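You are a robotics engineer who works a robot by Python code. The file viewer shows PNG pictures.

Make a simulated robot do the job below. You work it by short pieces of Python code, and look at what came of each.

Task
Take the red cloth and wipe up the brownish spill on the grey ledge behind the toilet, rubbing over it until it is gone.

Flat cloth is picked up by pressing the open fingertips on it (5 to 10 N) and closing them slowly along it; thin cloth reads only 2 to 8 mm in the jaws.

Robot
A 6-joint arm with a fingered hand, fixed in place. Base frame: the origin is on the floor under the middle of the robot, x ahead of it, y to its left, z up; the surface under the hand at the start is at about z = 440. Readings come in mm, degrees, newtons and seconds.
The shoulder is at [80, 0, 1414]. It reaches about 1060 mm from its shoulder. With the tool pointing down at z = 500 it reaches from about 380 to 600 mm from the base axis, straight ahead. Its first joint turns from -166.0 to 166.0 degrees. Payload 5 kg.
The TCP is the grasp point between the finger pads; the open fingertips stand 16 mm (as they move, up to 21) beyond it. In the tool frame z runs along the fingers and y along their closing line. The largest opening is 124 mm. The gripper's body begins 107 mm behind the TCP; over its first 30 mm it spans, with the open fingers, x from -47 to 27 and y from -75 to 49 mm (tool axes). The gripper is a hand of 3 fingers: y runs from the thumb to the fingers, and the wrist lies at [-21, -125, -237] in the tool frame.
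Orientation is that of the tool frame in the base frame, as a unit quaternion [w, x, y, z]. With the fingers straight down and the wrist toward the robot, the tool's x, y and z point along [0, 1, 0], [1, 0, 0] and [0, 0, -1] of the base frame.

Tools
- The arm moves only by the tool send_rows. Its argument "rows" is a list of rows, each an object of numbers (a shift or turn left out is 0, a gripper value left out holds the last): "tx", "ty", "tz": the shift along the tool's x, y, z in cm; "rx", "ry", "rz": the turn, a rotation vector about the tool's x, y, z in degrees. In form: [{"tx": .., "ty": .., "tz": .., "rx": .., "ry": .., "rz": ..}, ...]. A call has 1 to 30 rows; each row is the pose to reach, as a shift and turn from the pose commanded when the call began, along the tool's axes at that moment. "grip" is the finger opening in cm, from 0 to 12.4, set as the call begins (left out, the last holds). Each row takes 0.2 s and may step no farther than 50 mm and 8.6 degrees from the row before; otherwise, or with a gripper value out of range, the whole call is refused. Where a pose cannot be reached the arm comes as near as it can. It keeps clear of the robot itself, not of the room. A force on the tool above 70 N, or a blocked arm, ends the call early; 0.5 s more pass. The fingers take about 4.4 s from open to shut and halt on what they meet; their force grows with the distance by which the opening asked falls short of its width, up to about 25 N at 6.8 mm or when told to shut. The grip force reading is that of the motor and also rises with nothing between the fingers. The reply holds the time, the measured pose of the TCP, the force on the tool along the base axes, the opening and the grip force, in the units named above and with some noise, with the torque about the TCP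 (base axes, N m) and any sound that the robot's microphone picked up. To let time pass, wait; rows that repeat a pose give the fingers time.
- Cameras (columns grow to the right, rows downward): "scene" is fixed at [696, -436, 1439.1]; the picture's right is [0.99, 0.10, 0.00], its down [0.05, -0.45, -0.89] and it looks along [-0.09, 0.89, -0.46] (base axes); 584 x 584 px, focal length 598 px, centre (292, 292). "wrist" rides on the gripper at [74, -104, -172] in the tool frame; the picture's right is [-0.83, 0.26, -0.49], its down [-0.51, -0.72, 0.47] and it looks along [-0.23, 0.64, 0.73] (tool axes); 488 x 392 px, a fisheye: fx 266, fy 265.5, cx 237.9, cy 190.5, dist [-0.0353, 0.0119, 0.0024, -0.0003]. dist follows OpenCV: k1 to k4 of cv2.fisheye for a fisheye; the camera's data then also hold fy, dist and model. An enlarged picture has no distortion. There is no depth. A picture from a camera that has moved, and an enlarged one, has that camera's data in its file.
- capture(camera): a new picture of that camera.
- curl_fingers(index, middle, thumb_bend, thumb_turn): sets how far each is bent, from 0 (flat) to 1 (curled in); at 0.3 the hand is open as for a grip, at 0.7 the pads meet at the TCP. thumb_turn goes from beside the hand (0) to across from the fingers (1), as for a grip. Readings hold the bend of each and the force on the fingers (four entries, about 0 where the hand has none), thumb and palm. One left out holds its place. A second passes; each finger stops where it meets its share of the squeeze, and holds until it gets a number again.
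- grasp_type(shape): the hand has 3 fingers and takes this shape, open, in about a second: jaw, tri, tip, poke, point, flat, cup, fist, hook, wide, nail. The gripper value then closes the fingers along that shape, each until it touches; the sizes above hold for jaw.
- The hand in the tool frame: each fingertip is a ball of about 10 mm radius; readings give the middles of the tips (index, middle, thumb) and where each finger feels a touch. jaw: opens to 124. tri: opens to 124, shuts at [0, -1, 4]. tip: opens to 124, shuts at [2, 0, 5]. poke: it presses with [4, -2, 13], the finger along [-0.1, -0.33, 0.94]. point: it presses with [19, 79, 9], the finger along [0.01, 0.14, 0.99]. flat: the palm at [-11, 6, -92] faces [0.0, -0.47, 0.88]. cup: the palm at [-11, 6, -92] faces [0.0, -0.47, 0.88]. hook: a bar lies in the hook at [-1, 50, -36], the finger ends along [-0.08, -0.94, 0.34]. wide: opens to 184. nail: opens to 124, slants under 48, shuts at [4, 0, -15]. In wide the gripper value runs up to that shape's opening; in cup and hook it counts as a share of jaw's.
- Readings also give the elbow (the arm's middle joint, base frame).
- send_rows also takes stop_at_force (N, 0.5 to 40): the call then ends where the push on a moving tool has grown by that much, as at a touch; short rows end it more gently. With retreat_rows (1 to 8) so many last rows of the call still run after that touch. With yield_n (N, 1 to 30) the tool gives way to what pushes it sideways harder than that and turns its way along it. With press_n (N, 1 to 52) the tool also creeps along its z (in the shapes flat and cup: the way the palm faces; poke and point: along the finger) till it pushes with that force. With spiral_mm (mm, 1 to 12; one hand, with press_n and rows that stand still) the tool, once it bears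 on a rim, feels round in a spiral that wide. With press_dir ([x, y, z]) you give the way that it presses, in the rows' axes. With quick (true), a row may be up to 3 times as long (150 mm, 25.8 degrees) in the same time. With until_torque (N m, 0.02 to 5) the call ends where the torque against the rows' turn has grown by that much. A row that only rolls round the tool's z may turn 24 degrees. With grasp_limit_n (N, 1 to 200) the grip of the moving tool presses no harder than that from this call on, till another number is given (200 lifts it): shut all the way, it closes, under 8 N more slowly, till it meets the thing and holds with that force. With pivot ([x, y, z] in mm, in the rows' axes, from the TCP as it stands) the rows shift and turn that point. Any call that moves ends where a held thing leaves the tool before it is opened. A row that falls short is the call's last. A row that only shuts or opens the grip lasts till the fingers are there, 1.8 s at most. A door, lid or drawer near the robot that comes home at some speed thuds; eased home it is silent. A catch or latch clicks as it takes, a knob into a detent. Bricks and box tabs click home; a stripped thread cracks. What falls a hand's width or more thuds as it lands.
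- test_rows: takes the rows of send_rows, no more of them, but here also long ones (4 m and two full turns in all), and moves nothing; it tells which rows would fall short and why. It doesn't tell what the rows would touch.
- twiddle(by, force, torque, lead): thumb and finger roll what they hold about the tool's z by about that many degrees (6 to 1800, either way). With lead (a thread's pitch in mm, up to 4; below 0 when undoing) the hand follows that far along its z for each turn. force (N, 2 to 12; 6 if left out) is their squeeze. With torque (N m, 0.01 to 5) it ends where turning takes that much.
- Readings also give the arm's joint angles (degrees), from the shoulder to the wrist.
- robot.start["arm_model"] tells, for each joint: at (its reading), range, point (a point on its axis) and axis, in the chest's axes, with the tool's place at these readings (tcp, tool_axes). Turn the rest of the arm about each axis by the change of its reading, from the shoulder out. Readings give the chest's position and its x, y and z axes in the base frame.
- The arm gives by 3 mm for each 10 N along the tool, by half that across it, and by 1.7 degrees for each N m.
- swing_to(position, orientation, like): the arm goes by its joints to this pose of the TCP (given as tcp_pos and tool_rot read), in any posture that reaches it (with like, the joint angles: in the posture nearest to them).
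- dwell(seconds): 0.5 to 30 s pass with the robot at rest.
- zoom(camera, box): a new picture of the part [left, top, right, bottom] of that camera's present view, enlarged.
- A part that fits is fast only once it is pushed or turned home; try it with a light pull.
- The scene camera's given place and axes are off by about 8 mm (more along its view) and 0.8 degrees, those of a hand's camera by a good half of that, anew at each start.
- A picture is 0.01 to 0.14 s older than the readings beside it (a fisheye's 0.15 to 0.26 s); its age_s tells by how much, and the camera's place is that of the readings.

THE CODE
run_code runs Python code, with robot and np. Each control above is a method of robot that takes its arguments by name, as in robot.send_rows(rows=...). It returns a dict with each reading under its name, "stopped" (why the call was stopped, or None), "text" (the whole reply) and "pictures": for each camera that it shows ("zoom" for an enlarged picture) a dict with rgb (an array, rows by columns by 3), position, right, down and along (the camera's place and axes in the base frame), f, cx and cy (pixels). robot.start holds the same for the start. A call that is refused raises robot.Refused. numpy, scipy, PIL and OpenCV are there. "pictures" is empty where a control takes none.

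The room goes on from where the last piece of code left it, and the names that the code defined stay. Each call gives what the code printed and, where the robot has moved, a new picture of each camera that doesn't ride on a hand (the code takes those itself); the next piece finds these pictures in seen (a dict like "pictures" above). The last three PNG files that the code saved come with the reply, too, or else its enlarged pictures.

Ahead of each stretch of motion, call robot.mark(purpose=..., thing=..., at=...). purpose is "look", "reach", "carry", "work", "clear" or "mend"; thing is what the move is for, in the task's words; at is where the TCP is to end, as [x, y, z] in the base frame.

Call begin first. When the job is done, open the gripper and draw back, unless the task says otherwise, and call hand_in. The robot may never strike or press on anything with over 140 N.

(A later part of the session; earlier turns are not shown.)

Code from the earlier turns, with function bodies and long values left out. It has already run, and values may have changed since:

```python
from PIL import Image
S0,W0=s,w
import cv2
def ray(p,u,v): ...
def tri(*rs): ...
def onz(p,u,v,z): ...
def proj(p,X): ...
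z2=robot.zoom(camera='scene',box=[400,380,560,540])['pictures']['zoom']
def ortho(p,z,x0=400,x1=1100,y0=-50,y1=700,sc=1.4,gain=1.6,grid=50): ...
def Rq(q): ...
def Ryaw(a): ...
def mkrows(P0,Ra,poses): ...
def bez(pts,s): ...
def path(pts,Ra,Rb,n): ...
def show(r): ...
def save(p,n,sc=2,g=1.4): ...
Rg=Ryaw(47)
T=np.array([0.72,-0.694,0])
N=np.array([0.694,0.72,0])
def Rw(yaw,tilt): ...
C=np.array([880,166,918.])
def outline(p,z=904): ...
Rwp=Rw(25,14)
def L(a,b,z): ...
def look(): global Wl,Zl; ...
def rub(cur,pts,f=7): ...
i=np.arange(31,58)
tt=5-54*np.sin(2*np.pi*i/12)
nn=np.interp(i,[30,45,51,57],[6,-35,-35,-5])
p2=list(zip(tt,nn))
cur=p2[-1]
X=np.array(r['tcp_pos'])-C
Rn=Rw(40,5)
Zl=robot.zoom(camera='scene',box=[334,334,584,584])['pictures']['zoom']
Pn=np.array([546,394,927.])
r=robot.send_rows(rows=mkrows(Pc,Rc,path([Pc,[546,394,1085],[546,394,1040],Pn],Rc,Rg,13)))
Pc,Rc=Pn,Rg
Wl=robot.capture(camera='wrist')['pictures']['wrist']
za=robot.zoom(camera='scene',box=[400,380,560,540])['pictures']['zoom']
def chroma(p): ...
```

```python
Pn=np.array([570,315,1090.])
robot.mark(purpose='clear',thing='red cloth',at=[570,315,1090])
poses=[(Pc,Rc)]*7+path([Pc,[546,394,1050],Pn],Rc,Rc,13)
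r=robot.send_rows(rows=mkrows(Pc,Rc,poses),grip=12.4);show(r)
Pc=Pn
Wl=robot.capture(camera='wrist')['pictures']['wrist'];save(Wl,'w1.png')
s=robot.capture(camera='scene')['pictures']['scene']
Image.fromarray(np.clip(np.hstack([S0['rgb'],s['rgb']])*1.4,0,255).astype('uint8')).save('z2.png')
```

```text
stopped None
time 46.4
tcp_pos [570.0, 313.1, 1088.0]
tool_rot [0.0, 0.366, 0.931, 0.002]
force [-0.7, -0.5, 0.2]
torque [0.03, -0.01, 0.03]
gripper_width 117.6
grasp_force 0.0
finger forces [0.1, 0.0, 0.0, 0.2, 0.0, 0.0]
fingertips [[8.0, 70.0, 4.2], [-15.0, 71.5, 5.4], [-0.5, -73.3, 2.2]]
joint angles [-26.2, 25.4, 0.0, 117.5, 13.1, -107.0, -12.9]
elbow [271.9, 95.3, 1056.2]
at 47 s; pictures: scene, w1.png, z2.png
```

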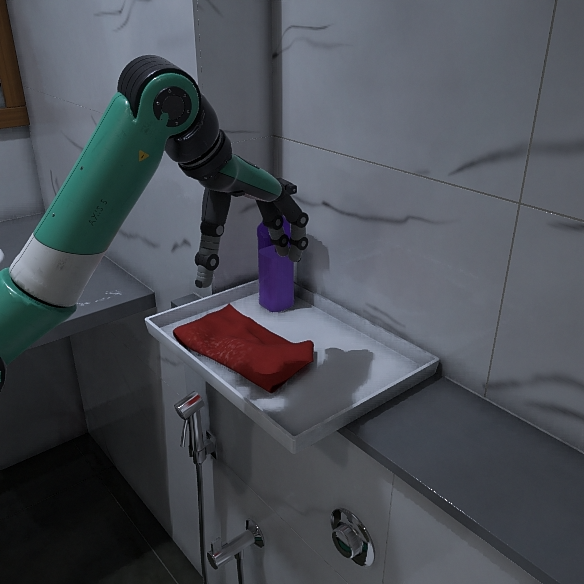

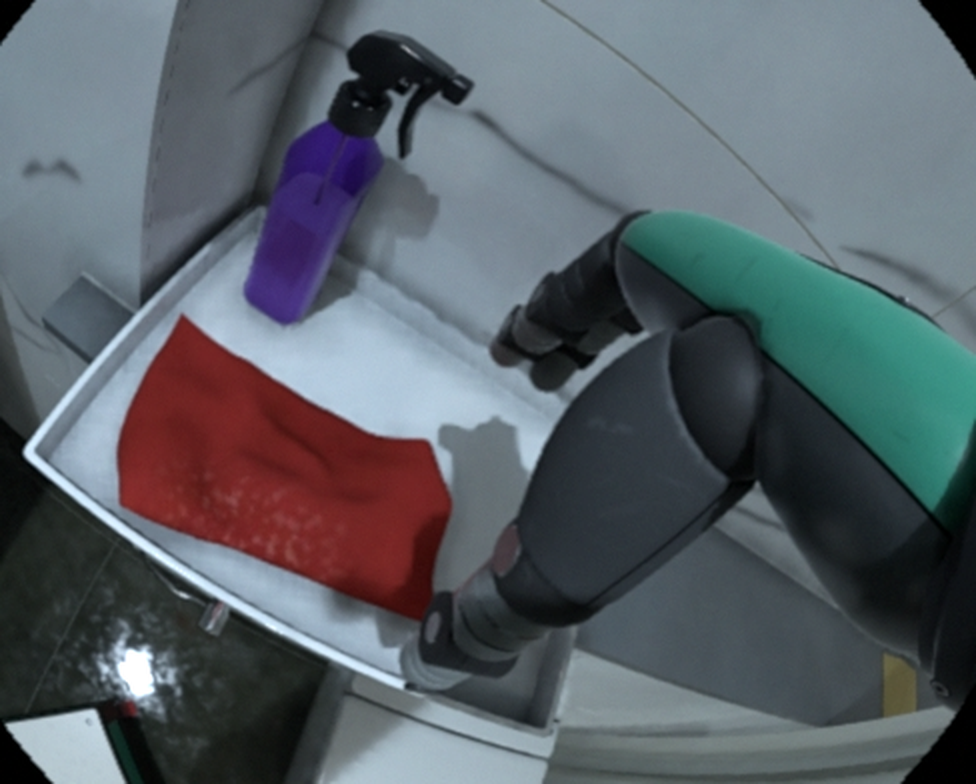

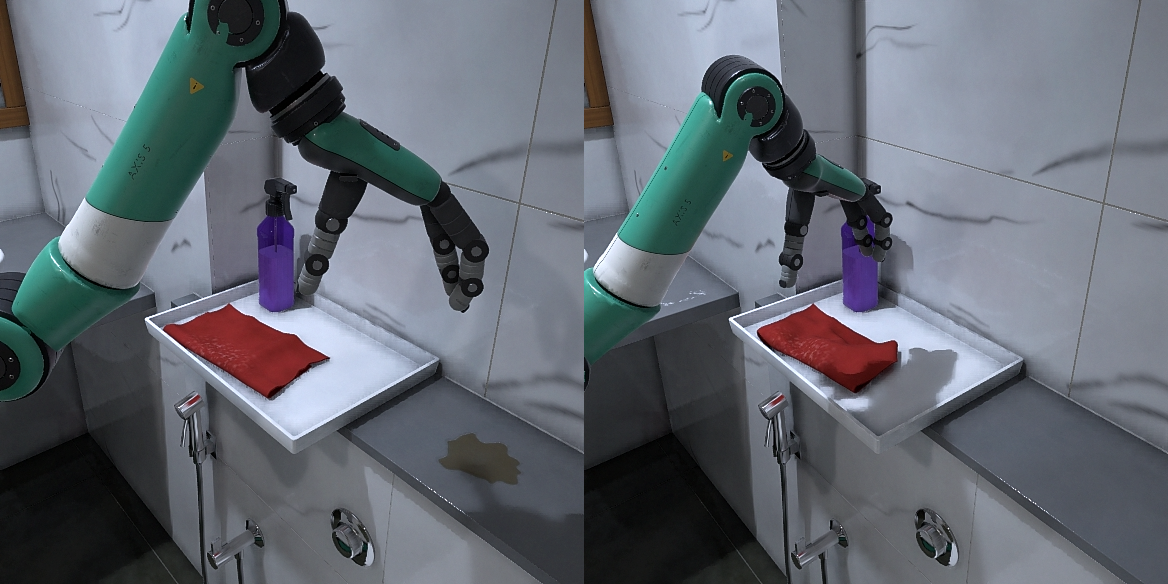

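Request:
hand_in()

```text
Handed in.
```

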